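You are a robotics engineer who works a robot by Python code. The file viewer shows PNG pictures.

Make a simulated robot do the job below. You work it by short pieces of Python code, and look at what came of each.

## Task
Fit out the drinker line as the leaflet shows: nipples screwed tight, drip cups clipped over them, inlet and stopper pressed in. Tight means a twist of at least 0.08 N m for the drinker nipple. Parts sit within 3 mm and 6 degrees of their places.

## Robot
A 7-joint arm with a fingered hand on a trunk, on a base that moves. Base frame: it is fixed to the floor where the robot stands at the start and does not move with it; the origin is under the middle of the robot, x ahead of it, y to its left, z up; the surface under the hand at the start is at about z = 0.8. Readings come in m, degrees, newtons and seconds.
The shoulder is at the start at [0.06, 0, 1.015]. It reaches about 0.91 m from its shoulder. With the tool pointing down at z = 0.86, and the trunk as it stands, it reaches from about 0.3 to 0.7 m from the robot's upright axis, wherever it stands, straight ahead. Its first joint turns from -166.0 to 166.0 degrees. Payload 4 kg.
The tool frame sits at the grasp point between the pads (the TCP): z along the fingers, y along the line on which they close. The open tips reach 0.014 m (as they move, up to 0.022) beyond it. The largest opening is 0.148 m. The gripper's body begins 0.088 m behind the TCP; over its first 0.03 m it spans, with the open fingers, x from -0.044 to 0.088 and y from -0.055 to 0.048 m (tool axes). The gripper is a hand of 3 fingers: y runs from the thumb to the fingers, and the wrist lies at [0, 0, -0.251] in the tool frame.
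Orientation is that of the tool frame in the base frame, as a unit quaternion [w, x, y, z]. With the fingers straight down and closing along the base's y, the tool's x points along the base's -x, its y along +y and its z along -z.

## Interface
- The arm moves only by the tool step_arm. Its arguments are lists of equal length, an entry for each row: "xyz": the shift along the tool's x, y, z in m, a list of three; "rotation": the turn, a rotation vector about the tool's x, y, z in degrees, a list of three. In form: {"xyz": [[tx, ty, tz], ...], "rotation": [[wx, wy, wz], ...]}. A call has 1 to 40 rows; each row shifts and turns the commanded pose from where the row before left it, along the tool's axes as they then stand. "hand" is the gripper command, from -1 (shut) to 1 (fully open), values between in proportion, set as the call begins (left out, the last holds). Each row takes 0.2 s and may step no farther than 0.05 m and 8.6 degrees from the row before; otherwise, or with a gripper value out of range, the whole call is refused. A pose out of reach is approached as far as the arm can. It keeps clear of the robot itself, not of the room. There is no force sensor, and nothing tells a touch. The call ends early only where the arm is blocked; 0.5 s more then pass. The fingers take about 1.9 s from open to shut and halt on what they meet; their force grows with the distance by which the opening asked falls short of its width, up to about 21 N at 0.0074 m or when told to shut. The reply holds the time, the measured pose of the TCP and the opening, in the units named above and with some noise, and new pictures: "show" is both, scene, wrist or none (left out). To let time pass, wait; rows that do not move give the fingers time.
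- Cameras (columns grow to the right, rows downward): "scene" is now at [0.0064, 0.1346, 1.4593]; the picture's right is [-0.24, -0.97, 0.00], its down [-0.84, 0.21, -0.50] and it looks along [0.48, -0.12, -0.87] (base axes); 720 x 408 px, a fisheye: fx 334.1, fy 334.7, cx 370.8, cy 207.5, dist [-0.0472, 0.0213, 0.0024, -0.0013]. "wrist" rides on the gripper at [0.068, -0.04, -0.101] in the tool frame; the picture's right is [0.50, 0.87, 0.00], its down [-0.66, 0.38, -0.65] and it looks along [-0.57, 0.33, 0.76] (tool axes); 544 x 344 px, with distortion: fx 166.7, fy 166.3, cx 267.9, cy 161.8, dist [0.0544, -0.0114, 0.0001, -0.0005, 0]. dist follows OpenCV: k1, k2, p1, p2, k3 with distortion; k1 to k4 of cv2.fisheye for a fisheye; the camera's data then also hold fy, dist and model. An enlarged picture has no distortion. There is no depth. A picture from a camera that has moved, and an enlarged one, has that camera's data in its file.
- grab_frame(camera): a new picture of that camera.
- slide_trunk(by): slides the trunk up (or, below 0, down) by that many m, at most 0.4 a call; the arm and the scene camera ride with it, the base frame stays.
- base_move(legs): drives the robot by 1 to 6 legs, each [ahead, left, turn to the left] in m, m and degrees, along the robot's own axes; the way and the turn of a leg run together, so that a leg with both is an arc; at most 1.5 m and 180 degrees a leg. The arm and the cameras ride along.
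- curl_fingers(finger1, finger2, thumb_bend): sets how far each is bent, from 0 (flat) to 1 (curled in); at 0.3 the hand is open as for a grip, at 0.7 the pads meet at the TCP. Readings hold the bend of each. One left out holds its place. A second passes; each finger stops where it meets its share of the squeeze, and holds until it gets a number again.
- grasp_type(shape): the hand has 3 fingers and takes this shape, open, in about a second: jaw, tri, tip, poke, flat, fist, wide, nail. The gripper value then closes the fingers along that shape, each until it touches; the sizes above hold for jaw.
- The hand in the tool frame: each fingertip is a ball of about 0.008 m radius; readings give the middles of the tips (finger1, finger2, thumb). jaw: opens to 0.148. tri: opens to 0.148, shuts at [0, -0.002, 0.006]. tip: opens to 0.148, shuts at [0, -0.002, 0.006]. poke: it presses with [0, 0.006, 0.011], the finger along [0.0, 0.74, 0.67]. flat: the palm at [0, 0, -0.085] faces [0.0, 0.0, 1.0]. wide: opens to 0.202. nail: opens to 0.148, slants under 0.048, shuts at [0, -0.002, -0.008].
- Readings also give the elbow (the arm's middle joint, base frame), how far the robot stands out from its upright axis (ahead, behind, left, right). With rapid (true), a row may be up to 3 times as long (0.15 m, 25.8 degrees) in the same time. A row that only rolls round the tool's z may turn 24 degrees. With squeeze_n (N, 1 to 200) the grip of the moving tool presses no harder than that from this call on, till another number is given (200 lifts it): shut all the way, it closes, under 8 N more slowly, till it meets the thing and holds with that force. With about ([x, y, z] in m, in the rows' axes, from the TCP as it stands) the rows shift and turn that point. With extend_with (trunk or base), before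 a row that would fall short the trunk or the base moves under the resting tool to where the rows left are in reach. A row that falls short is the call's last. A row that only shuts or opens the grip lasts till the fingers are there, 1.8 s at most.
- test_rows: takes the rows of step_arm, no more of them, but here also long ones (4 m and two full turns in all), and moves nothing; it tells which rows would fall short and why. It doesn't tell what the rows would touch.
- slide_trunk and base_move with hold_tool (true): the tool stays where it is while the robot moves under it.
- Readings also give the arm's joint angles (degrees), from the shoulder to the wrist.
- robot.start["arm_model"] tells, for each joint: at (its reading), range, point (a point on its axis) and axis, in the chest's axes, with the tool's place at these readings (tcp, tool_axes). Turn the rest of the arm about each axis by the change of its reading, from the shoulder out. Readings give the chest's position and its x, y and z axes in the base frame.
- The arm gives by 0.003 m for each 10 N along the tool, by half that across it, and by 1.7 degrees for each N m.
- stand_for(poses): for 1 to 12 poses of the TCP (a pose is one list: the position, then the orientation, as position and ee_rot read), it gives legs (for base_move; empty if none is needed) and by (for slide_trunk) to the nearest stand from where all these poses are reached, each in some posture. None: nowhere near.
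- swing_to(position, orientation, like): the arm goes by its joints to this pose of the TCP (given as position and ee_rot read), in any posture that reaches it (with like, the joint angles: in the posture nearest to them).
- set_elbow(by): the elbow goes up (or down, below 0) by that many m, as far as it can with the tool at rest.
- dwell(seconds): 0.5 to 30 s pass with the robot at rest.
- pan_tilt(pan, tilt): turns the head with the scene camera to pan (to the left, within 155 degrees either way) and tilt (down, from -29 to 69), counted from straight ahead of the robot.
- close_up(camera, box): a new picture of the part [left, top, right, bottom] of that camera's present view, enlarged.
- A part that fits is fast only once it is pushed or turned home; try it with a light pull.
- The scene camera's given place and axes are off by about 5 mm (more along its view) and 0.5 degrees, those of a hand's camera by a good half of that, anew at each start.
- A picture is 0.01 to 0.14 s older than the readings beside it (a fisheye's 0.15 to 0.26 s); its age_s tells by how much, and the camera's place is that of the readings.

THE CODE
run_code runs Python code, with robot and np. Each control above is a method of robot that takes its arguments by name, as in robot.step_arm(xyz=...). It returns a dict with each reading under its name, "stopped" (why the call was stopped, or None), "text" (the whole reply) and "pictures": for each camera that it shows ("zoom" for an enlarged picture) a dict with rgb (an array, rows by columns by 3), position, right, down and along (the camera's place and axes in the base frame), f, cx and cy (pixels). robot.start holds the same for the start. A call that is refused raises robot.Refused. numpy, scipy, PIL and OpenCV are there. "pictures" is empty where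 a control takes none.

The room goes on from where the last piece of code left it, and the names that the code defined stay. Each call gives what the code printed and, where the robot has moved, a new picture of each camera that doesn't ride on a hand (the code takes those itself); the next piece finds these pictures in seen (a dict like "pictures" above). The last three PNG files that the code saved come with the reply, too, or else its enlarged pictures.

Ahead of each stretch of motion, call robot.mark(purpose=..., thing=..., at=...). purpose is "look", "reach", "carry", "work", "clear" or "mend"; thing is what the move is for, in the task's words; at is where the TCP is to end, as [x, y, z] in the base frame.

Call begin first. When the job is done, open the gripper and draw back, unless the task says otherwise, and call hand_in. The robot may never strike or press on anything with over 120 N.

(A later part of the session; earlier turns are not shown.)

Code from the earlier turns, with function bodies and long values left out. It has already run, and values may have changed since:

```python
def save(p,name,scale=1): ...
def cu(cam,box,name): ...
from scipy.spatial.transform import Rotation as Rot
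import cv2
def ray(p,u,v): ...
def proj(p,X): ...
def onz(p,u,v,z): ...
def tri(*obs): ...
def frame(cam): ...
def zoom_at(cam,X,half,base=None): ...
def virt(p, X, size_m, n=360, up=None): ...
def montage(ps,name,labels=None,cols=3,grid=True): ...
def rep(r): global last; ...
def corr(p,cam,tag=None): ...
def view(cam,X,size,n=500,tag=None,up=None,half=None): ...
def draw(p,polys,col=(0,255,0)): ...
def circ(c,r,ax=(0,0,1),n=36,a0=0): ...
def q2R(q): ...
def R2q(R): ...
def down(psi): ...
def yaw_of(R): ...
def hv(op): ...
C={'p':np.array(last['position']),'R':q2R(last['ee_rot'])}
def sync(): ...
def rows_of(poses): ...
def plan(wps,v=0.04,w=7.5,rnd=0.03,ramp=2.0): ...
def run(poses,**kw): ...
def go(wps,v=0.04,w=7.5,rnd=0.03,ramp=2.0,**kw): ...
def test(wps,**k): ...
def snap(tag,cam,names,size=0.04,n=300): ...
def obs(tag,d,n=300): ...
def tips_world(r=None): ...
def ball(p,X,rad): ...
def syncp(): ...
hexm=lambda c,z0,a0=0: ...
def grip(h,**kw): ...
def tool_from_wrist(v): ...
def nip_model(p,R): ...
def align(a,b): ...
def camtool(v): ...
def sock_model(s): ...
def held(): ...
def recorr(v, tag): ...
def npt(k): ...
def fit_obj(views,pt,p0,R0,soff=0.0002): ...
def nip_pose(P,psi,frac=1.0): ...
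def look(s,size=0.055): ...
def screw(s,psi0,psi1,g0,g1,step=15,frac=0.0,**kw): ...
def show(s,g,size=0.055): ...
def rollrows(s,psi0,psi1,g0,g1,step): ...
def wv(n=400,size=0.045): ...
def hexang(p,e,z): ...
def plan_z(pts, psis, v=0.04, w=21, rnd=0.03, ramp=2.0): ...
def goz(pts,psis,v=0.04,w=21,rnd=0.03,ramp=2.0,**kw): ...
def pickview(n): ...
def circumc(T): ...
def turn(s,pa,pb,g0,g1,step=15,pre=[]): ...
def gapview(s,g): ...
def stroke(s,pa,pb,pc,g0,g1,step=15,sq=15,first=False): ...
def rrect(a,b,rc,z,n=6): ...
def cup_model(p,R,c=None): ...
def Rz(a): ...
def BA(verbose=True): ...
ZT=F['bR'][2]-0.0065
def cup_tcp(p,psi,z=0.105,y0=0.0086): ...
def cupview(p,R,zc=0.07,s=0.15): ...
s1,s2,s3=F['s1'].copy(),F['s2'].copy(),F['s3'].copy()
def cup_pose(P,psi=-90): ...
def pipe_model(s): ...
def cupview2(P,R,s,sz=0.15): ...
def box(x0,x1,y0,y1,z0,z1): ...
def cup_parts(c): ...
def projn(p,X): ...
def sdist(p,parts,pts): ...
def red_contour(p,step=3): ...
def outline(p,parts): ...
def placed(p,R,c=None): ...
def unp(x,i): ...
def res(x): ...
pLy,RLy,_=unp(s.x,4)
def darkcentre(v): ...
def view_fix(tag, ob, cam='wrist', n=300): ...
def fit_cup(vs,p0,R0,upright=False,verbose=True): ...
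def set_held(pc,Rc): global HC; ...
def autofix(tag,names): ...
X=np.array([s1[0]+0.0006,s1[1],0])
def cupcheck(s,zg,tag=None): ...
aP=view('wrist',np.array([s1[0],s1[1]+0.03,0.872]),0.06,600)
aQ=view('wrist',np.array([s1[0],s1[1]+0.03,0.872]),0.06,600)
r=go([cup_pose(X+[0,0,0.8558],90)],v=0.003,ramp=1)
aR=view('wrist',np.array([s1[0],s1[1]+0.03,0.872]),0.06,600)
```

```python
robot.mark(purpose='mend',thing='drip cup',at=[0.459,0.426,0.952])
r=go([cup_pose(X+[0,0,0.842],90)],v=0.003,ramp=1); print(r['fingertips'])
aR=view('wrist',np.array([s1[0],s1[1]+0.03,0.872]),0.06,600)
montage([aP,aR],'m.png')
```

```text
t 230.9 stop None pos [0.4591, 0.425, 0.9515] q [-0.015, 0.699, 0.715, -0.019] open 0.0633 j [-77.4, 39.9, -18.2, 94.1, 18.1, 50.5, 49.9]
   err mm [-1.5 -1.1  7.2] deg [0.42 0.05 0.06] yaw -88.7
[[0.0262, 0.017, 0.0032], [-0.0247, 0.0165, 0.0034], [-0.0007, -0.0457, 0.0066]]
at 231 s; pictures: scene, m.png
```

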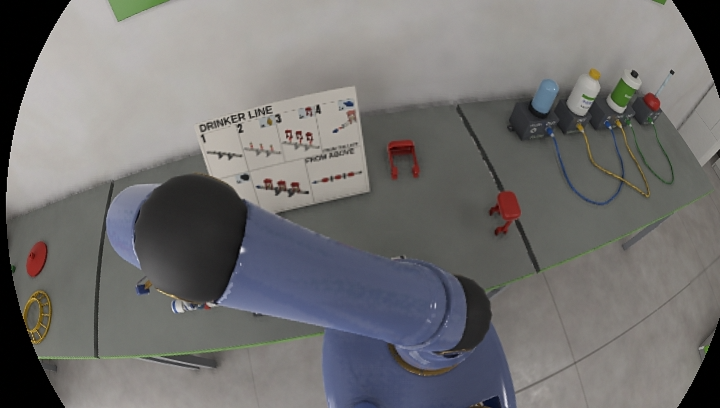

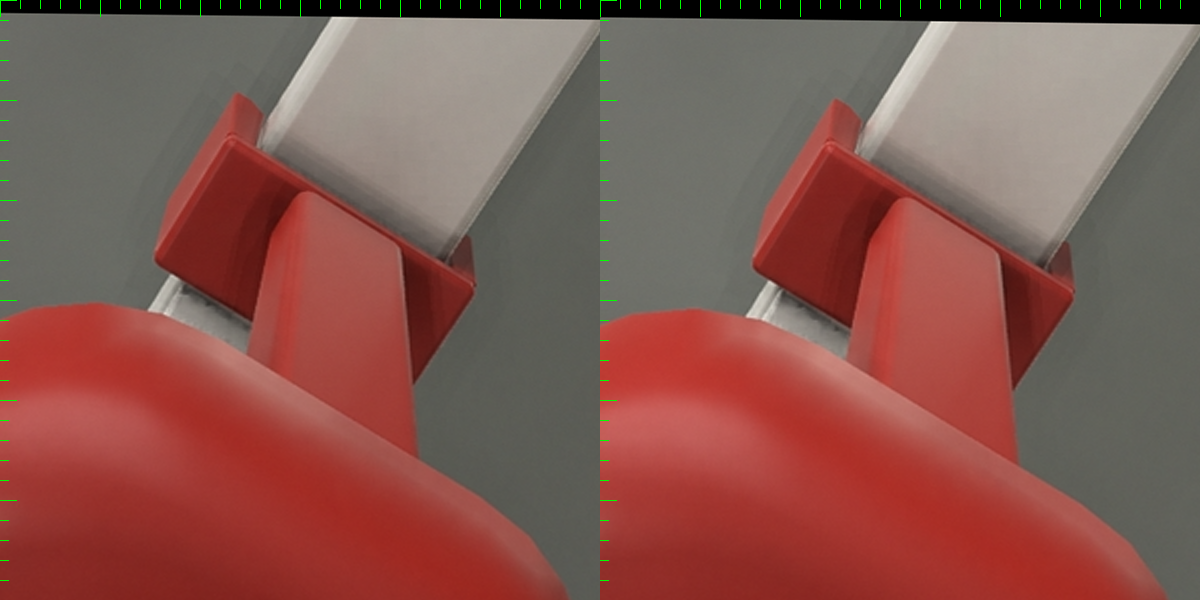

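```python
robot.mark(purpose='clear',thing='drip cup',at=[0.47,0.42,1.01])
r=run([cup_pose(X+[0,0,0.845],90),cup_pose(X+[0,0,0.8478],90)])
r=grip(hv(0.10))
pC=np.array([0.5097,-0.345,ZT]); aC=-8.3
gC=cup_tcp(pC,aC,z=0.105,y0=0.012); p=C['p'].copy()
robot.mark(purpose='reach',thing='drip cup',at=gC.tolist())
poses=plan([(p+[0,0,0.06],down(-89)),([0.58,0.25,1.02],down(-75)),([0.59,-0.12,1.02],down(-35)),(gC+[0,0,0.08],down(aC)),(gC+[0,0,0.04],down(aC))],v=0.042,w=8,rnd=0.06)
xs,rs=rows_of(poses); print(len(poses),robot.test_rows(xyz=xs,rotation=rs)['text'])
r=run(poses)
a=view('wrist',pC+[0,0,0.07],0.15,600); pc,Rc=fit_cup([a],pC,Rz(aC),upright=True)
b=view('scene',s1+[0,0,0.02],0.15,600,up=[0,0,1]); p1,R1=fit_cup([b],np.array([s1[0],s1[1],0.849]),Rz(90),upright=True); print(p1-s1)
montage([outline(a,placed(pc,Rc)),b],'m.png')
```

```text
t 231.7 stop None pos [0.4576, 0.4265, 0.9522] q [-0.015, 0.699, 0.715, -0.023] open 0.0611 j [-77.4, 39.7, -18.1, 94.1, 18.1, 50.9, 50.0]
   err mm [-3.   0.4  2.1] deg [0.1  0.37 0.07] yaw -88.7
t 233.3 stop None pos [0.4579, 0.4258, 0.9514] q [-0.014, 0.699, 0.715, -0.021] open 0.0992 j [-77.5, 39.8, -18.2, 94.2, 18.0, 50.8, 50.1]
   tips [[0.0493, 0.0289, 0.0055], [-0.0506, 0.0291, 0.006], [0.0003, -0.0574, 0.0064]] [0.43, 0.43, 0.43]
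24 every row is in reach
fingertips at the last pose, as now bent (base frame): [[0.465, -0.297, 0.94], [0.564, -0.311, 0.94], [0.502, -0.39, 0.94]]
t 238.6 stop None pos [0.5119, -0.3324, 0.9474] q [-0.002, 0.073, 0.997, 0.002] open 0.1 j [26.6, 29.4, -28.6, 117.8, 22.4, 38.4, -151.7]
   err mm [0.5 0.7 0.5] deg [ 0.25  0.21 -0.08] yaw -8.4
cup [ 0.5083 -0.3443  0.8006] axis [-0.0001 -0.0001  1.    ] yaw -8.6 rms 0.21 n 351
cup [0.4459 0.4213 0.8488] axis [-0.0004 -0.0003  1.    ] yaw 90.2 rms 0.52 n 464
[ 0.0005  0.0007 -0.0334]
at 239 s; pictures: scene, m.png
```

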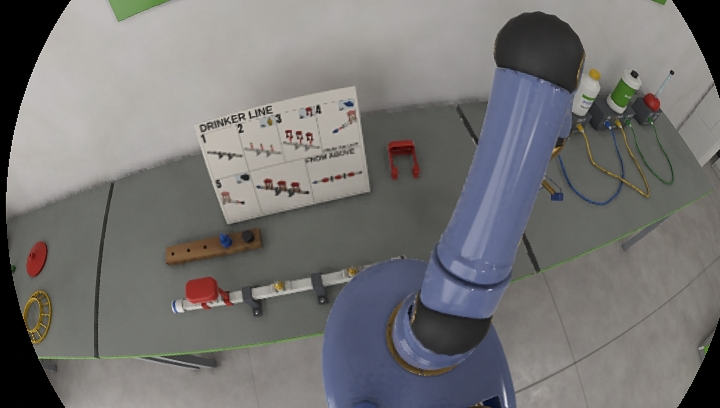

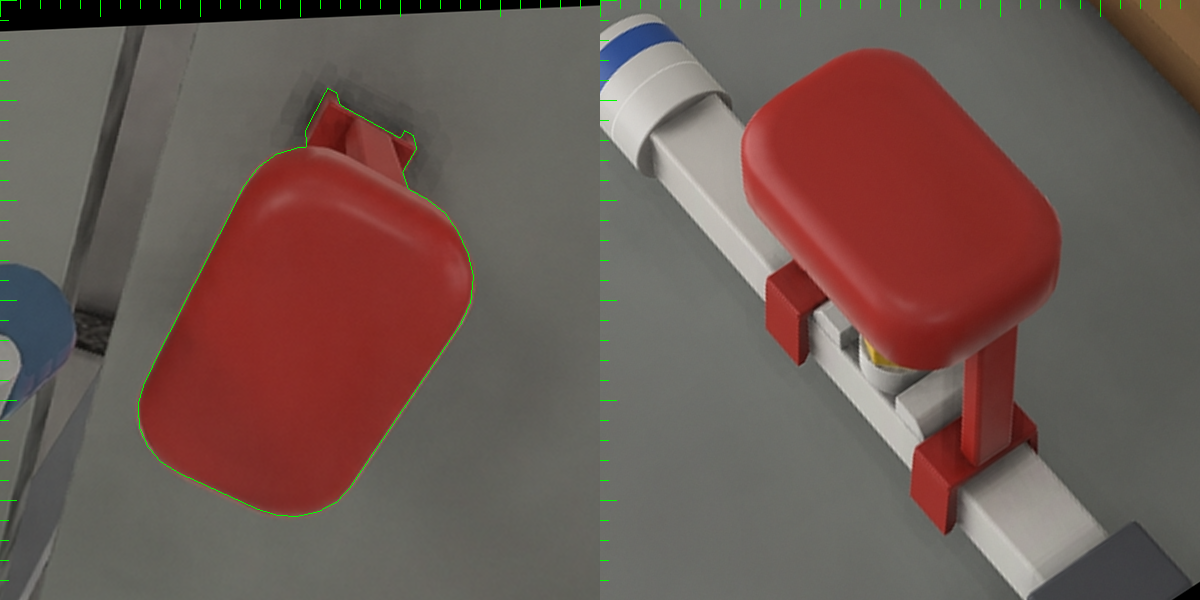

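```python
pC=np.array([0.5085,-0.3445,0.801]); aC=-8.6
gC=cup_tcp(pC,aC,z=0.105,y0=0.012)-[0.0004,0.0005,0]
r=go([(gC,down(aC))],v=0.015)
r=grip(-1,squeeze_n=15)
a=view('wrist',pC+[0,0,0.07],0.15,600); pc,Rc=fit_cup([a],pC,Rz(aC))
set_held(pc,Rc*Rz(180))
montage([outline(a,placed(pc,Rc))],'m.png')
```

```text
t 240.0 stop None pos [0.5095, -0.3318, 0.9065] q [-0.001, 0.074, 0.997, 0.001] open 0.1 j [30.2, 34.5, -24.3, 118.6, 25.9, 32.2, -154.7]
   err mm [-0.4  1.3  0.5] deg [0.12 0.11 0.11] yaw -8.5
t 241.9 stop None pos [0.5095, -0.3318, 0.9067] q [-0.001, 0.074, 0.997, 0.002] open 0.0684 j [30.2, 34.4, -24.3, 118.6, 25.9, 32.2, -154.7]
   tips [[0.0362, 0.0215, 0.0063], [-0.0329, 0.02, 0.0053], [-0.0009, -0.0463, 0.0065]] [0.52, 0.53, 0.5]
cup [ 0.5085 -0.3448  0.7997] axis [-0.0029 -0.0051  1.    ] yaw -7.9 rms 0.24 n 370
held [-0.0003 -0.0117  0.1063] [ 0.0021 -0.0055 -1.    ]
at 242 s; pictures: scene, m.png
```

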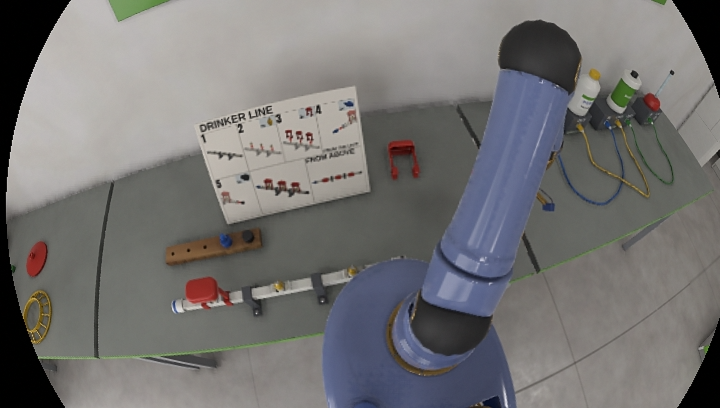

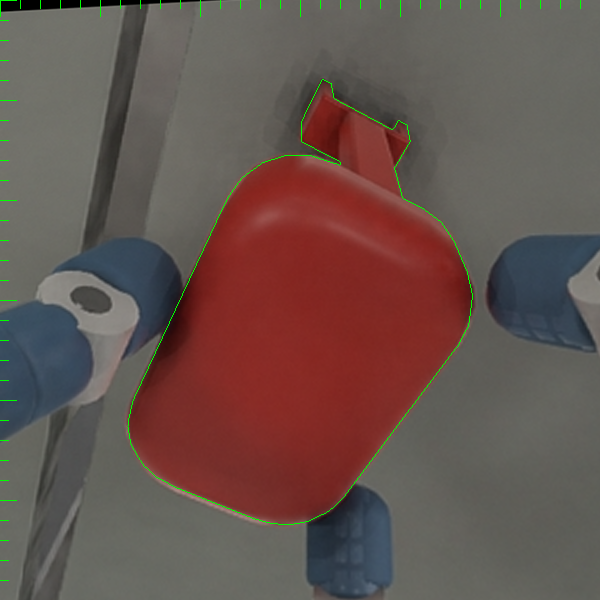

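```python
r=rep(robot.dwell(seconds=1.0)); print(r['fingertips'])
a=view('wrist',pC+[0,0,0.07],0.15,600); pc,Rc=fit_cup([a],pC,Rz(aC))
set_held(pc,Rc*Rz(180))
montage([outline(a,placed(pc,Rc))],'m.png')
```

```text
t 242.9 stop None pos [0.5095, -0.3318, 0.9065] q [-0.001, 0.074, 0.997, 0.002] open 0.0604 j [30.2, 34.5, -24.3, 118.6, 25.9, 32.2, -154.7]
[[0.0214, 0.0163, 0.0037], [-0.0233, 0.0181, 0.004], [-0.0001, -0.0451, 0.0061]]
cup [ 0.5076 -0.3425  0.8009] axis [-0.006  -0.04    0.9992] yaw -6.4 rms 0.26 n 319
held [ 0.0009 -0.0096  0.1051] [-0.0001 -0.0405 -0.9992]
at 243 s; pictures: scene, m.png
```

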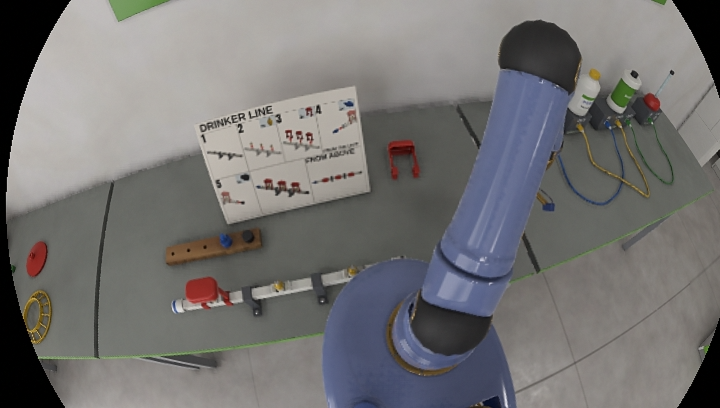

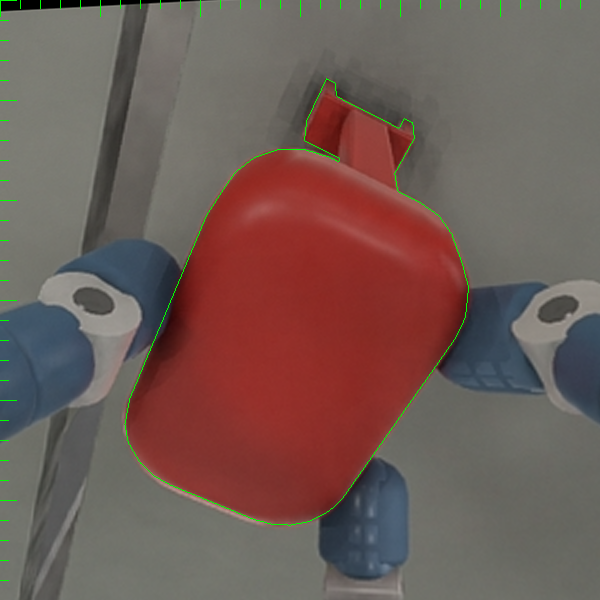

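```python
tgt=cup_pose([s2[0],s2[1],0.879],90); p=C['p'].copy(); print(yaw_of(tgt[1]))
poses=[(p+[0,0,0.004],C['R']),(p+[0,0,0.012],C['R'])]
Csave=dict(C); C['p']=poses[-1][0]
poses+=plan([(p+[0.01,0,0.10],down(-10)),([0.60,-0.12,1.04],down(-45)),([0.57,0.2,1.045],down(-85)),(tgt[0]+[0,0,0.06],tgt[1]),tgt],v=0.04,w=8,rnd=0.05); C.update(Csave)
xs,rs=rows_of(poses); print(len(poses),robot.test_rows(xyz=xs,rotation=rs)['text'])
robot.mark(purpose='carry',thing='drip cup',at=(tgt[0]-[0,0,0.03]).tolist())
r=run(poses+[poses[-1]]); print(r['fingertips'],r['chest position'])
snap('W6','wrist',['bR','st','t3','it','h3','bL'],size=0.04)
a=view('wrist',np.array([s2[0],s2[1],0.879+0.075]),0.15,700)
pc,Rc=fit_cup([a],np.array([s2[0],s2[1],0.879]),Rz(90)); print(pc-s2)
a2=view('wrist',np.array([s2[0],s2[1]+0.03,0.885]),0.06,700)
montage([draw(outline(a,placed(pc,Rc)),pipe_model(s2),(0,255,255)),draw(a2,pipe_model(s2),(0,255,255))],'m.png')
```

```text
-92.22407859867582
25 every row is in reach
fingertips at the last pose, as now bent (base frame): [[0.475, 0.271, 0.98], [0.475, 0.226, 0.979], [0.413, 0.251, 0.98]]
t 248.3 stop None pos [0.4585, 0.2499, 0.9834] q [-0.016, 0.72, 0.693, -0.015] open 0.0616 j [-66.1, 15.2, -15.5, 128.0, 9.6, 39.1, 45.8]
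   err mm [-0.9  0.5 -0.3] deg [0.05 0.19 0.03] yaw -92.2
[[0.0235, 0.0153, 0.0038], [-0.023, 0.0167, 0.0044], [-0.0001, -0.0462, 0.0052]] [0.1957, -0.0228, 1.1534]
cup [0.4416 0.2502 0.8822] axis [0.0077 0.016  0.9998] yaw 90.1 rms 1.03 n 382
[-0.004  -0.0006  0.    ]
at 248 s; pictures: scene, snap_wrist.png, m.png
```

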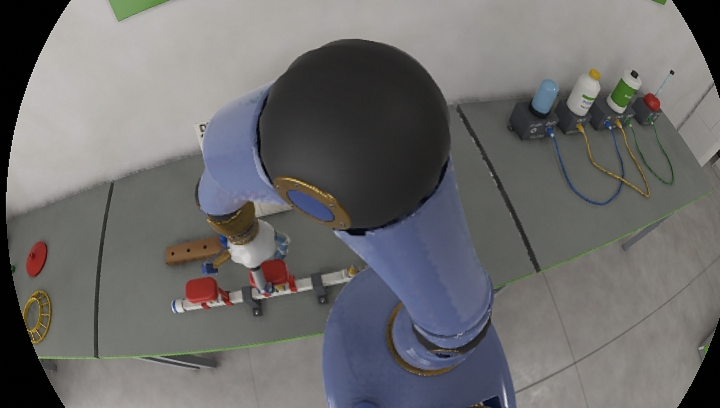

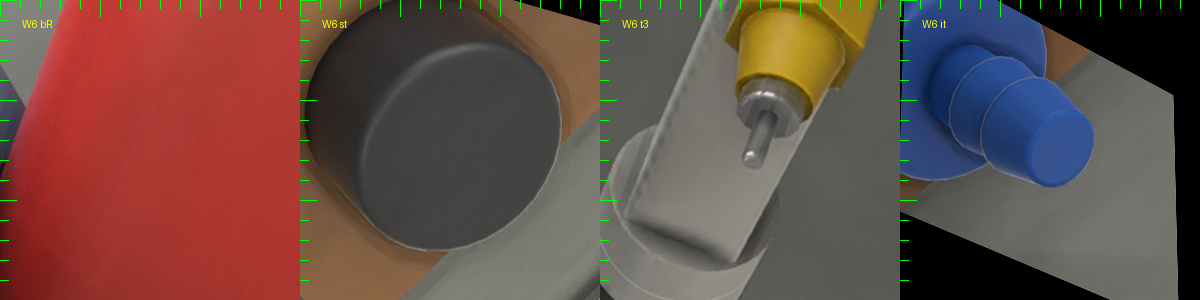

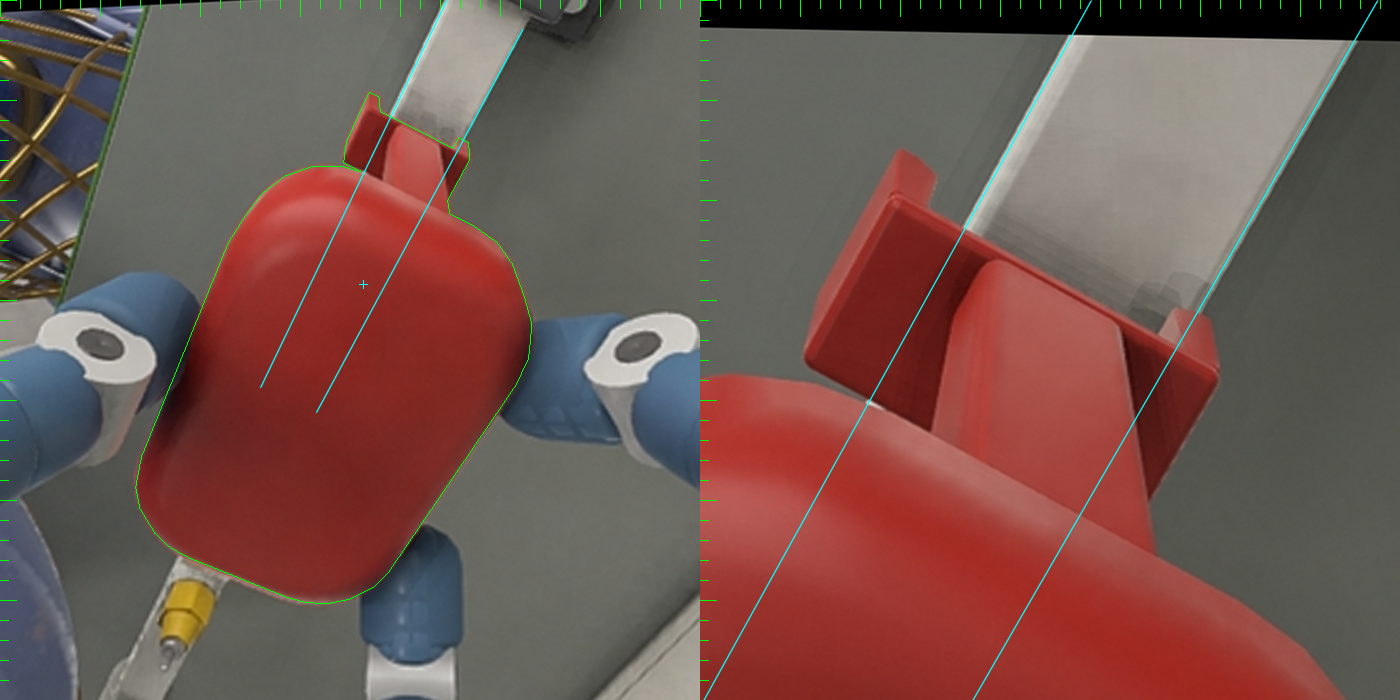

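```python
view_fix('W6',dict(st=(460,148),t3=(752,160),it=(1060,148)))
a=recorr(a,'W6')
b=view('scene',np.array([s2[0],s2[1],0.92]),0.15,600,up=[0,0,1])
pc,Rc=fit_cup([a],pc,Rc); print(pc-s2)
pc,Rc=fit_cup([a,b],pc,Rc); print(pc-s2)
montage([draw(outline(b,placed(pc,Rc)),pipe_model(s2),(0,255,255))],'m.png')
```

```text
W6 fix mm [-0.4024 -0.5017  1.4517] deg [ 0.0379 -0.0573  0.1241] cost 2.5
cup [0.4413 0.2497 0.8808] axis [0.0075 0.0152 0.9999] yaw 90.0 rms 1.58 n 392
[-0.0043 -0.0011 -0.0014]
cup [0.4419 0.2497 0.8806] axis [0.0021 0.012  0.9999] yaw 90.3 rms 2.49 n 860
[-0.0036 -0.0011 -0.0016]
at 248 s; pictures: m.png
```

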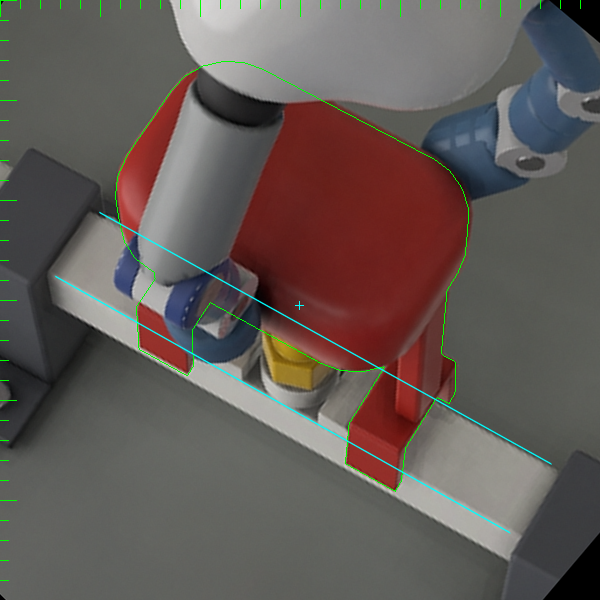

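```python
set_held(pc,Rc)
X=np.array([s2[0]+0.0003,s2[1],0])
r=run([cup_pose(X+[0,0,z],90) for z in (0.8795,0.878,0.876,0.873,0.870,0.866,0.862,0.858,0.855)])
print(r['fingertips'])
def cupcheck2(s,zg):
    a=view('wrist',np.array([s[0],s[1],zg+0.075]),0.15,700)
    pc,Rc=fit_cup([a],np.array([s[0],s[1],zg]),Rz(90)); print('rel socket',pc-s)
    a2=view('wrist',np.array([s[0],s[1]+0.03,0.872]),0.06,600); b=view('scene',s+[0,0,-0.005],0.1,600,up=[0,0,1])
    montage([a2,b],'m.png'); return pc,Rc
pc,Rc=cupcheck2(s2,0.855)
```

```text
held [-0.0004 -0.0132  0.1037] [ 0.012  -0.0389 -0.9992]
t 250.5 stop None pos [0.4624, 0.25, 0.9588] q [-0.019, 0.72, 0.694, -0.009] open 0.0617 j [-66.2, 19.2, -16.7, 129.1, 14.0, 34.0, 40.8]
   err mm [-0.7  0.9  0.7] deg [0.08 0.05 0.4 ] yaw -92.1
[[0.0225, 0.0134, 0.004], [-0.023, 0.0167, 0.0044], [-0.0001, -0.0462, 0.0052]]
cup [0.4463 0.2529 0.8548] axis [0.006  0.0012 1.    ] yaw 90.2 rms 0.35 n 371
rel socket [ 0.0008  0.0022 -0.0274]
at 251 s; pictures: scene, m.png
```

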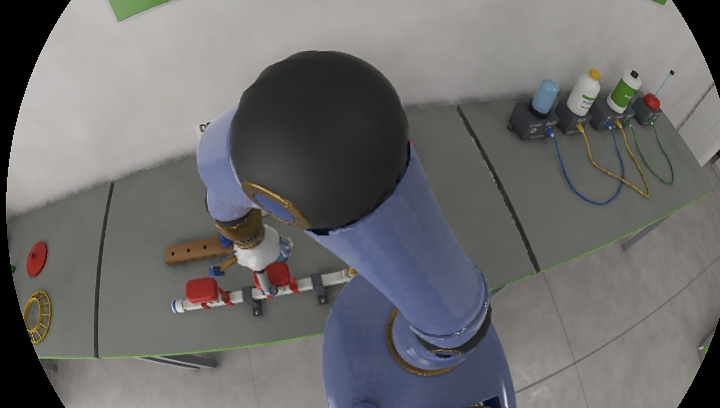

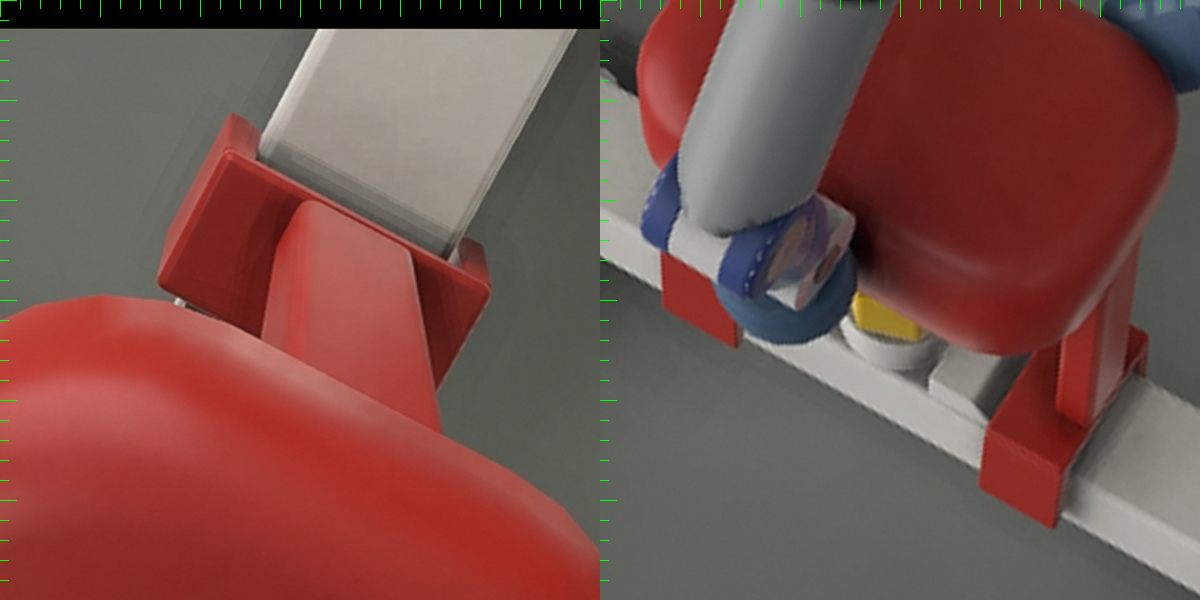

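```python
robot.mark(purpose='work',thing='drip cup',at=[0.462,0.25,0.952])
X=np.array([s2[0]+0.0003,s2[1]-0.0005,0])
r=go([cup_pose(X+[0,0,0.8415],90)],v=0.003,ramp=1); print(r['fingertips']); zP=r['position'][2]
bP=view('scene',s2+[0,0,-0.005],0.1,600,up=[0,0,1]); pc,Rc=cupcheck2(s2,0.849)
r=go([cup_pose(X+[0,0,0.852],90)],v=0.003,ramp=1); print(r['fingertips'])
bQ=view('scene',s2+[0,0,-0.005],0.1,600,up=[0,0,1])
montage([bP,bQ],'m2.png')
```

```text
t 252.2 stop None pos [0.4619, 0.2501, 0.9514] q [-0.022, 0.721, 0.693, -0.008] open 0.0625 j [-65.4, 20.3, -16.0, 129.3, 15.1, 32.9, 39.9]
   err mm [-1.2  1.5  6.8] deg [0.41 0.21 0.24] yaw -92.3
[[0.0226, 0.0151, 0.0037], [-0.0206, 0.0164, 0.0033], [0.0005, -0.0471, 0.0054]]
cup [0.4448 0.2513 0.8499] axis [-0.0019  0.0054  1.    ] yaw 90.1 rms 0.32 n 364
rel socket [-0.0008  0.0006 -0.0323]
t 253.6 stop None pos [0.4606, 0.2486, 0.9553] q [-0.021, 0.721, 0.692, -0.009] open 0.0603 j [-65.7, 19.3, -16.3, 129.4, 14.4, 33.6, 40.5]
   err mm [-2.5 -0.   0.2] deg [0.24 0.21 0.16] yaw -92.4
[[0.02, 0.0148, 0.0034], [-0.0184, 0.017, 0.0021], [-0.0006, -0.0456, 0.0052]]
at 254 s; pictures: scene, m.png, m2.png
```

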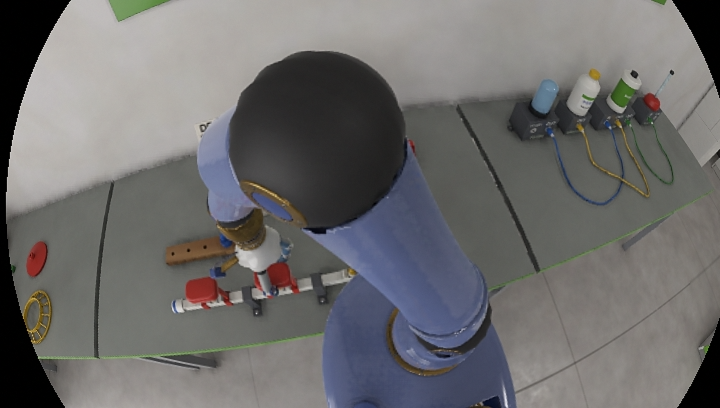

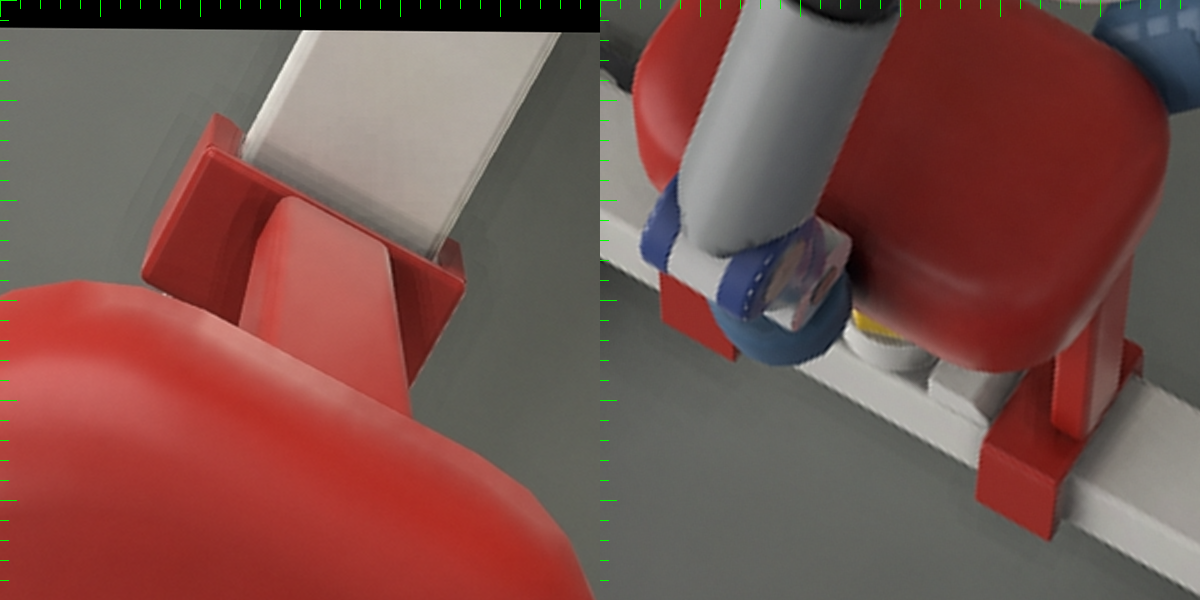

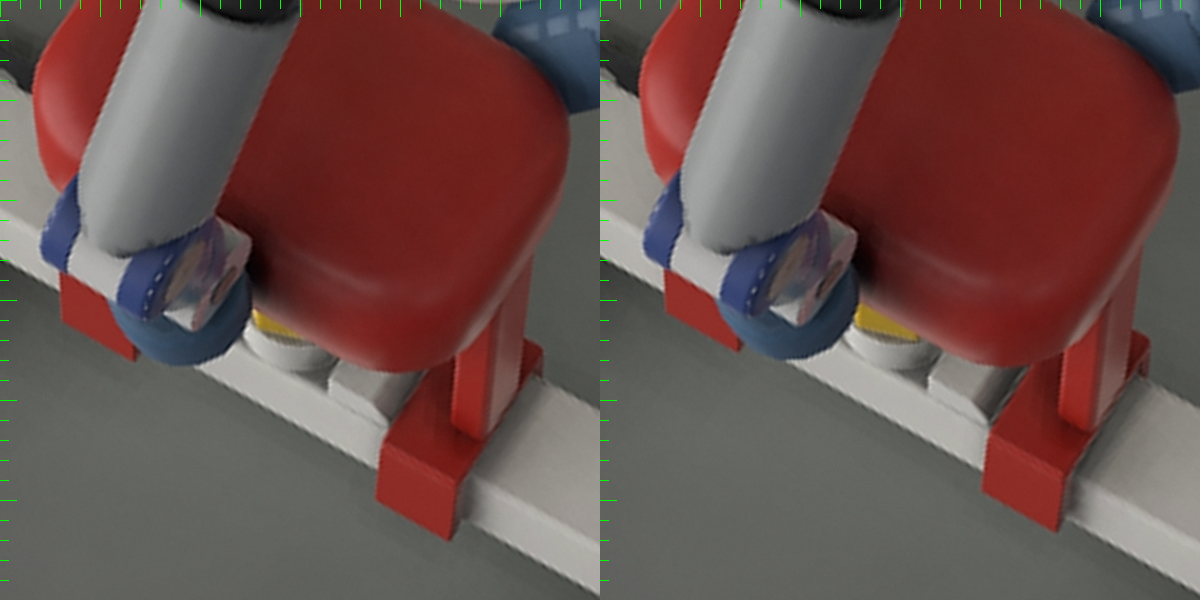

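```python
robot.mark(purpose='work',thing='drip cup',at=[0.462,0.25,0.950])
def zoomclip(s): return view('scene',s+[-0.005,-0.025,-0.018],0.05,400,up=[0,0,1])
z_free=zoomclip(s2); w_free=view('wrist',np.array([s2[0],s2[1]+0.03,0.872]),0.05,400)
r=go([cup_pose(X+[0,0,0.8415],90)],v=0.003,ramp=1); print(r['fingertips'])
z_a=zoomclip(s2); w_a=view('wrist',np.array([s2[0],s2[1]+0.03,0.872]),0.05,400)
r=go([cup_pose(X+[0,0,0.8375],90)],v=0.0015,ramp=1); print(r['fingertips'])
z_b=zoomclip(s2); w_b=view('wrist',np.array([s2[0],s2[1]+0.03,0.872]),0.05,400)
montage([z_free,z_a,z_b,w_free,w_a,w_b],'m.png')
```

```text
t 255.0 stop None pos [0.4627, 0.2504, 0.9505] q [-0.025, 0.722, 0.691, -0.011] open 0.0616 j [-64.7, 20.4, -15.6, 129.1, 15.5, 33.0, 39.4]
   err mm [-0.4  1.8  5.9] deg [ 0.41  0.7  -0.01] yaw -92.5
[[0.0206, 0.014, 0.0033], [-0.0185, 0.0156, 0.0037], [0.0, -0.047, 0.0058]]
t 256.2 stop None pos [0.4611, 0.2502, 0.9465] q [-0.024, 0.721, 0.692, -0.011] open 0.0609 j [-64.5, 21.0, -15.3, 129.2, 15.7, 32.5, 39.1]
   err mm [-2.   1.6  5.9] deg [0.33 0.62 0.16] yaw -92.4
[[0.0182, 0.0146, 0.0008], [-0.017, 0.016, 0.0026], [0.0, -0.047, 0.0058]]
at 256 s; pictures: scene, m.png
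```

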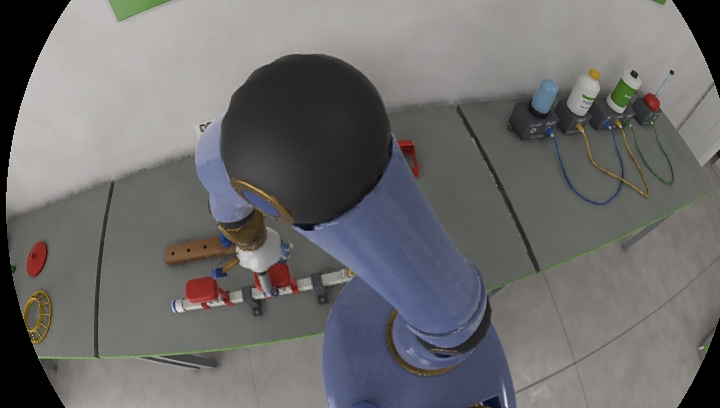

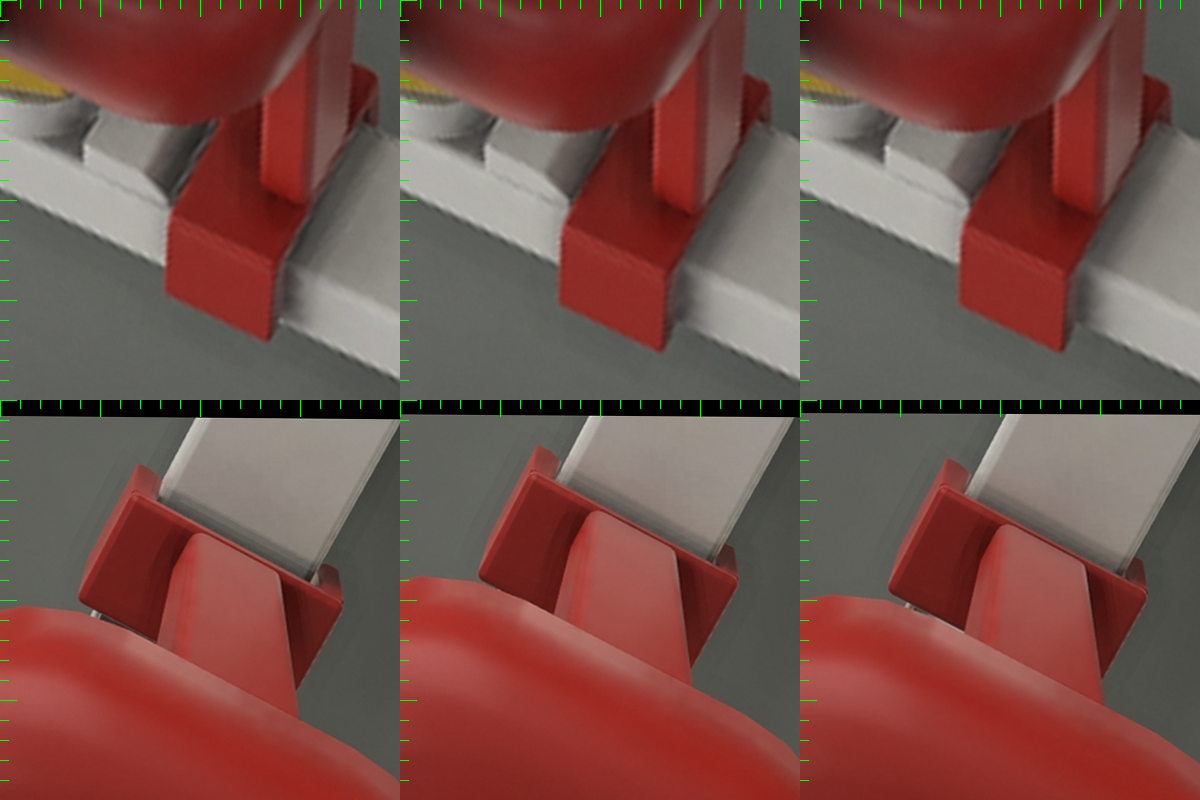

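```python
def wide(s): return view('scene',s+[0,0,0.01],0.1,400,up=[0,0,1])
wb=wide(s2)
r=go([cup_pose(X+[0,0,0.8452],90)],v=0.002,ramp=1); print(r['fingertips'])
z_c=zoomclip(s2); wc2=wide(s2)
montage([z_b,z_c,wb,wc2],'m.png',cols=2)
def shift(a,b,box):
    x0,y0,x1,y1=box; A=a['rgb'].astype(np.float32).sum(2); B=b['rgb'].astype(np.float32).sum(2)
    m=cv2.matchTemplate(B,A[y0:y1,x0:x1],cv2.TM_CCOEFF_NORMED); j,i=np.unravel_index(m.argmax(),m.shape)
    f=lambda l,c,r_:(l-r_)/(2*(l-2*c+r_))
    return np.round([i+f(m[j,i-1],m[j,i],m[j,i+1])-x0,j+f(m[j-1,i],m[j,i],m[j+1,i])-y0],2)
print('clip',shift(z_b,z_c,(235,290,285,365)),'block',shift(z_b,z_c,(70,140,150,200)))
```

```text
t 257.4 stop None pos [0.4611, 0.2496, 0.9488] q [-0.023, 0.722, 0.692, -0.01] open 0.0602 j [-65.2, 20.5, -15.7, 129.4, 15.0, 32.6, 40.0]
   err mm [-2.   1.   0.5] deg [0.33 0.45 0.08] yaw -92.5
[[0.018, 0.015, 0.0027], [-0.017, 0.016, 0.0026], [0.0, -0.047, 0.0058]]
clip [ 0.2  -1.81] block [-0.13 -0.86]
at 257 s; pictures: scene, m.png
```

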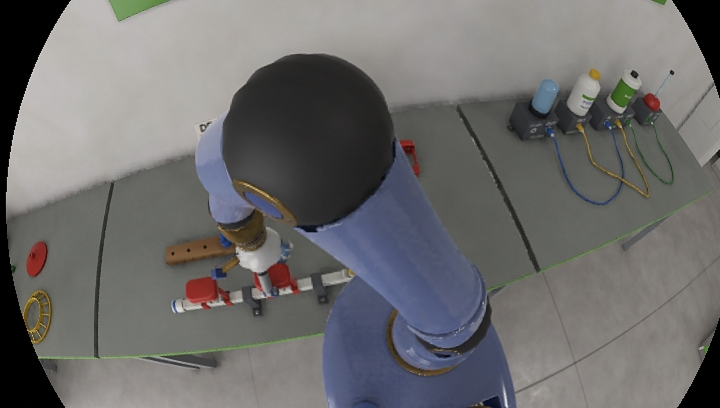

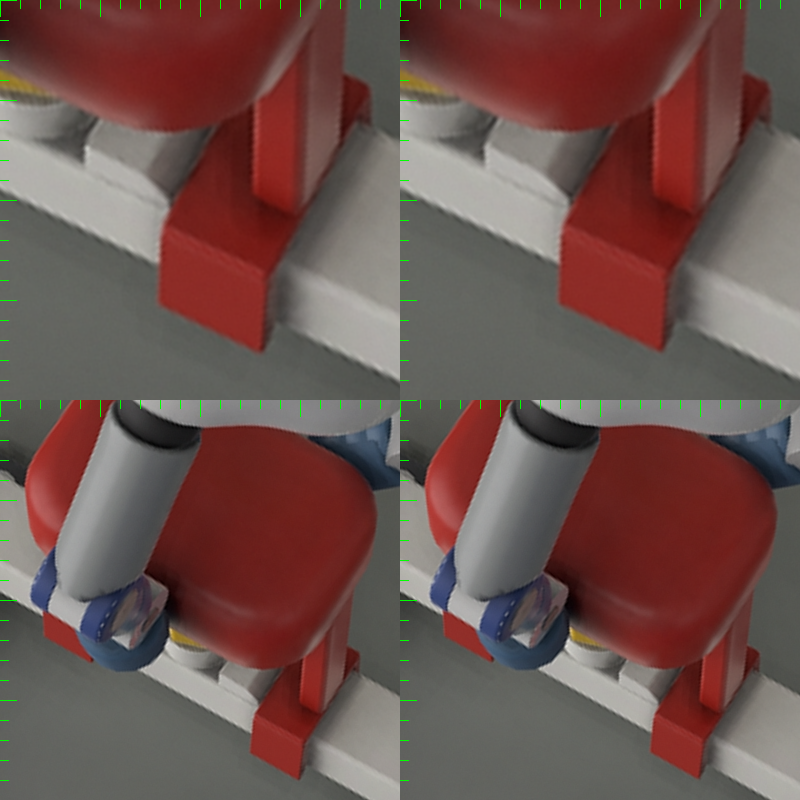

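```python
r=go([cup_pose(X+[0,0,0.8469],90)],v=0.002,ramp=1); print(r['fingertips'])
z_d=zoomclip(s2); wd=wide(s2)
montage([z_c,z_d,wc2,wd],'m.png',cols=2)
print('clip',shift(z_b,z_d,(235,290,285,365)),'block',shift(z_b,z_d,(70,140,150,200)),'palm',shift(wc2,wd,(100,12,210,60)))
```

```text
t 257.9 stop None pos [0.4613, 0.2494, 0.9492] q [-0.021, 0.721, 0.692, -0.009] open 0.0604 j [-65.3, 20.3, -15.8, 129.5, 14.9, 32.5, 40.1]
   err mm [-1.8  0.8 -0.8] deg [0.24 0.21 0.16] yaw -92.4
[[0.018, 0.015, 0.0027], [-0.017, 0.016, 0.0026], [0.0, -0.047, 0.0058]]
clip [ 0.22 -2.09] block [-0.36 -0.87] palm [-0.65 -0.3 ]
at 258 s; pictures: scene, m.png
```

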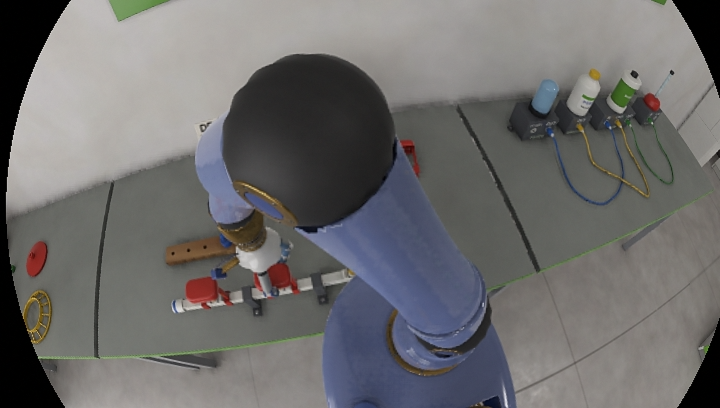

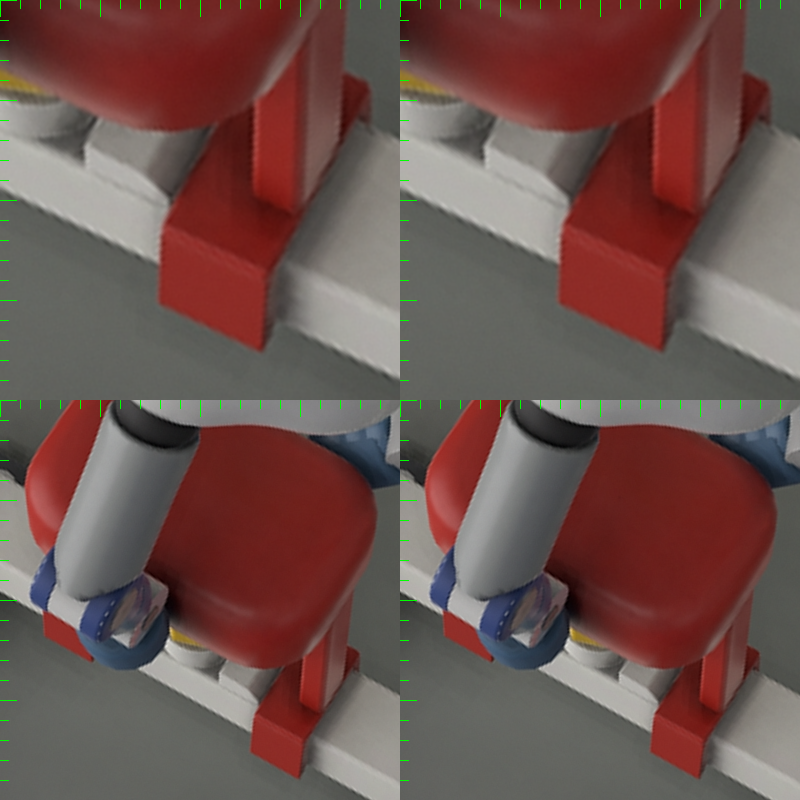

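```python
robot.mark(purpose='clear',thing='drip cup',at=[0.47,0.25,1.01])
r=grip(hv(0.095))
syncp()
zc_ax=RLy.apply([0,0,1]); u_ax=RLy.apply([1,0,0]); u_ax[2]=0; u_ax/=np.linalg.norm(u_ax)
ty=zc_ax-(zc_ax@u_ax)*u_ax; ty/=np.linalg.norm(ty); tz=np.cross(u_ax,ty); RB=Rot.from_matrix(np.c_[u_ax,ty,tz]); print(RB.as_matrix(),yaw_of(RB))
gB=pLy+zc_ax*0.1085-tz*0.004; print(gB)
p=C['p'].copy()
robot.mark(purpose='mend',thing='drip cup',at=gB.tolist())
poses=plan([(p+[0,0,0.065],down(-92)),([0.58,0.14,1.02],down(-93)),([0.68,-0.14,1.0],down(-96)),(gB-tz*0.12,RB),(gB-tz*0.065,RB)],v=0.042,w=8,rnd=0.05)
xs,rs=rows_of(poses); print(len(poses),robot.test_rows(xyz=xs,rotation=rs)['text'])
r=run(poses[:4]); r=run(poses[4:],hand=hv(0.066)); print(r['fingertips'])
a=view('wrist',pLy+zc_ax*0.07,0.15,600); b=view('scene',pLy+zc_ax*0.06,0.16,600,up=[0,0,1])
pc,Rc=fit_cup([a],pLy,RLy); print(pc-pLy)
montage([outline(a,placed(pc,Rc)),outline(b,placed(pc,Rc))],'m.png')
save(frame('wrist'),'w.png',2)
```

```text
t 259.6 stop None pos [0.4619, 0.2496, 0.9511] q [-0.021, 0.721, 0.692, -0.009] open 0.0957 j [-65.4, 20.2, -15.9, 129.5, 14.6, 32.6, 40.4]
   tips [[0.0486, 0.0274, 0.0062], [-0.0488, 0.0279, 0.0056], [-0.0001, -0.0576, 0.0057]] [0.44, 0.45, 0.44]
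[[ 0.1297  0.9862  0.1026]
 [ 0.9916 -0.129  -0.0134]
 [-0.      0.1035 -0.9946]] -97.45327647878304
[ 0.8167 -0.1445  0.832 ]
19 every row is in reach
fingertips at the last pose, as now bent (base frame): [[0.845, -0.1, 0.892], [0.832, -0.195, 0.892], [0.755, -0.136, 0.883]]
t 260.9 stop None pos [0.5046, 0.2081, 1.0174] q [-0.004, 0.72, 0.694, 0.004] open 0.0958 j [-62.9, 10.2, -21.9, 127.6, 6.4, 42.8, 38.7]
   err mm [-1.8 -0.2 -0.2] deg [ 0.65 -0.01  0.27] yaw -92.1
t 264.4 stop None pos [0.8118, -0.1437, 0.8949] q [0.035, 0.749, 0.66, 0.034] open 0.0646 j [-3.1, 53.1, -24.5, 82.9, 29.2, 44.5, -24.6]
   err mm [ 1.8 -0.  -1.8] deg [0.31 0.31 0.24] yaw -97.2
[[0.0357, 0.0195, 0.0065], [-0.0349, 0.0214, 0.006], [0.0005, -0.0409, 0.0054]]
cup [ 0.7103 -0.129   0.8165] axis [ 0.9853 -0.1308  0.1099] yaw 82.4 rms 0.27 n 592
[ 0.0002  0.0016 -0.0003]
at 264 s; pictures: scene, m.png, w.png
```

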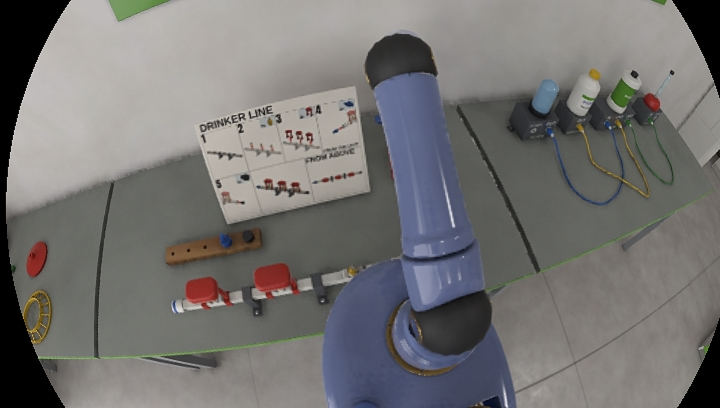

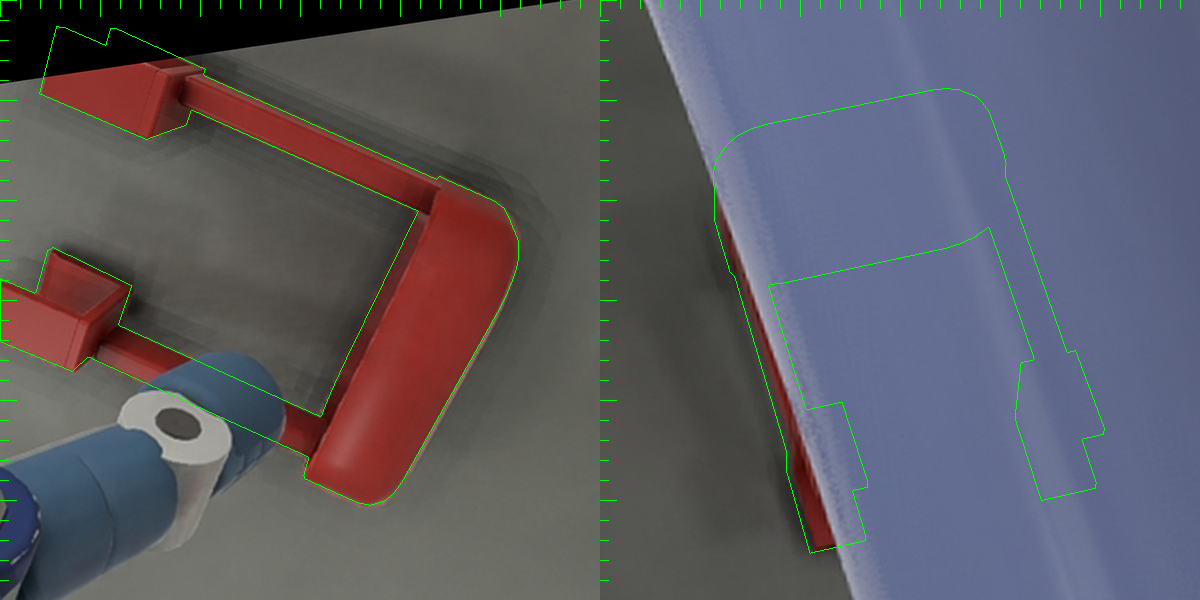

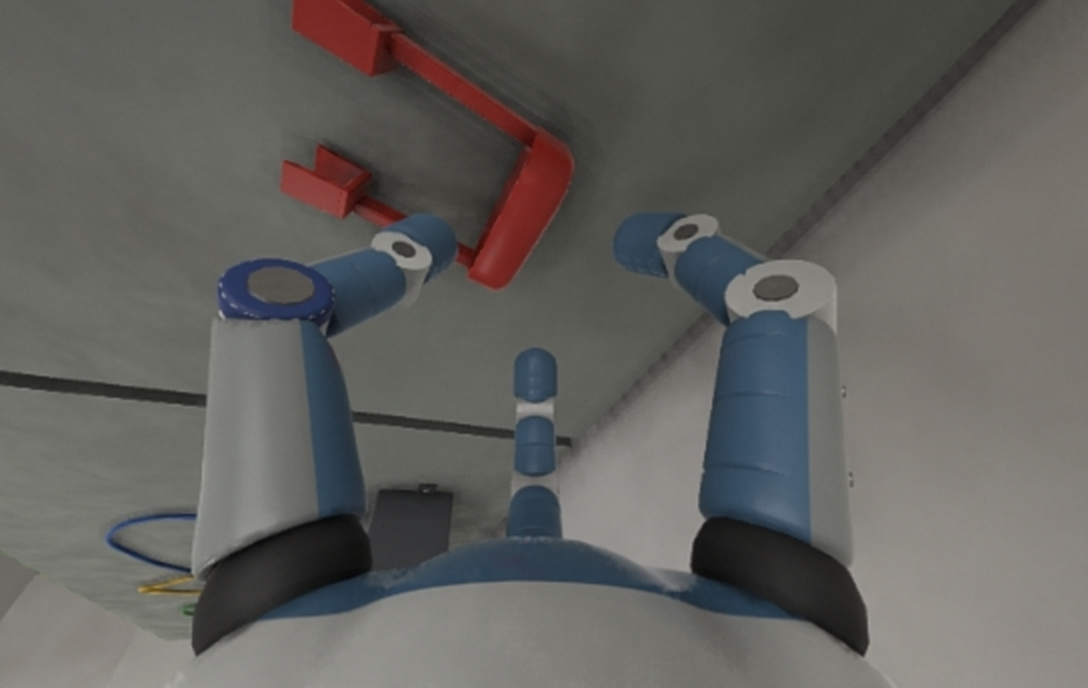

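```python
pLy,RLy=pc,Rc; zc_ax=RLy.apply([0,0,1])
syncp()
gB=pLy+zc_ax*0.1085-tz*0.004
def pitched(az,deg):
    # tool z swung from straight down toward azimuth az by deg; y toward az when down
    return Rz(az)*Rot.from_euler('y',-deg,degrees=True)*down(-90)
Pset=np.array([0.81,-0.262,0.911]); azS=-23
wp=[(gB,RB),(gB+[0,0,0.05],RB),([0.80,-0.20,0.95],pitched(-18,35)),(Pset+[0,0,0.05],pitched(azS,80)),(Pset+[0,0,0.015],pitched(azS,90)),(Pset,pitched(azS,90)),(Pset-pitched(azS,90).apply([0,0,0.05]),pitched(azS,90))]
ps_=plan(wp,v=0.04,w=8,rnd=0.01); xs,rs=rows_of(ps_); print(len(ps_),robot.test_rows(xyz=xs,rotation=rs)['text'])
r=go([(gB,RB)],v=0.015)
a=view('wrist',pLy+zc_ax*0.09,0.11,600); montage([outline(a,placed(pLy,RLy))],'m.png')
```

```text
18 every row is in reach
fingertips at the last pose, as now bent (base frame): [[0.782, -0.212, 0.931], [0.755, -0.277, 0.932], [0.768, -0.245, 0.87]]
t 266.0 stop None pos [0.8153, -0.1438, 0.8333] q [0.037, 0.749, 0.66, 0.034] open 0.0646 j [-1.0, 60.5, -21.4, 80.1, 30.8, 39.4, -25.4]
   err mm [-1.5 -0.7  0.9] deg [0.14 0.16 0.23] yaw -97.2
at 266 s; pictures: scene, m.png
```

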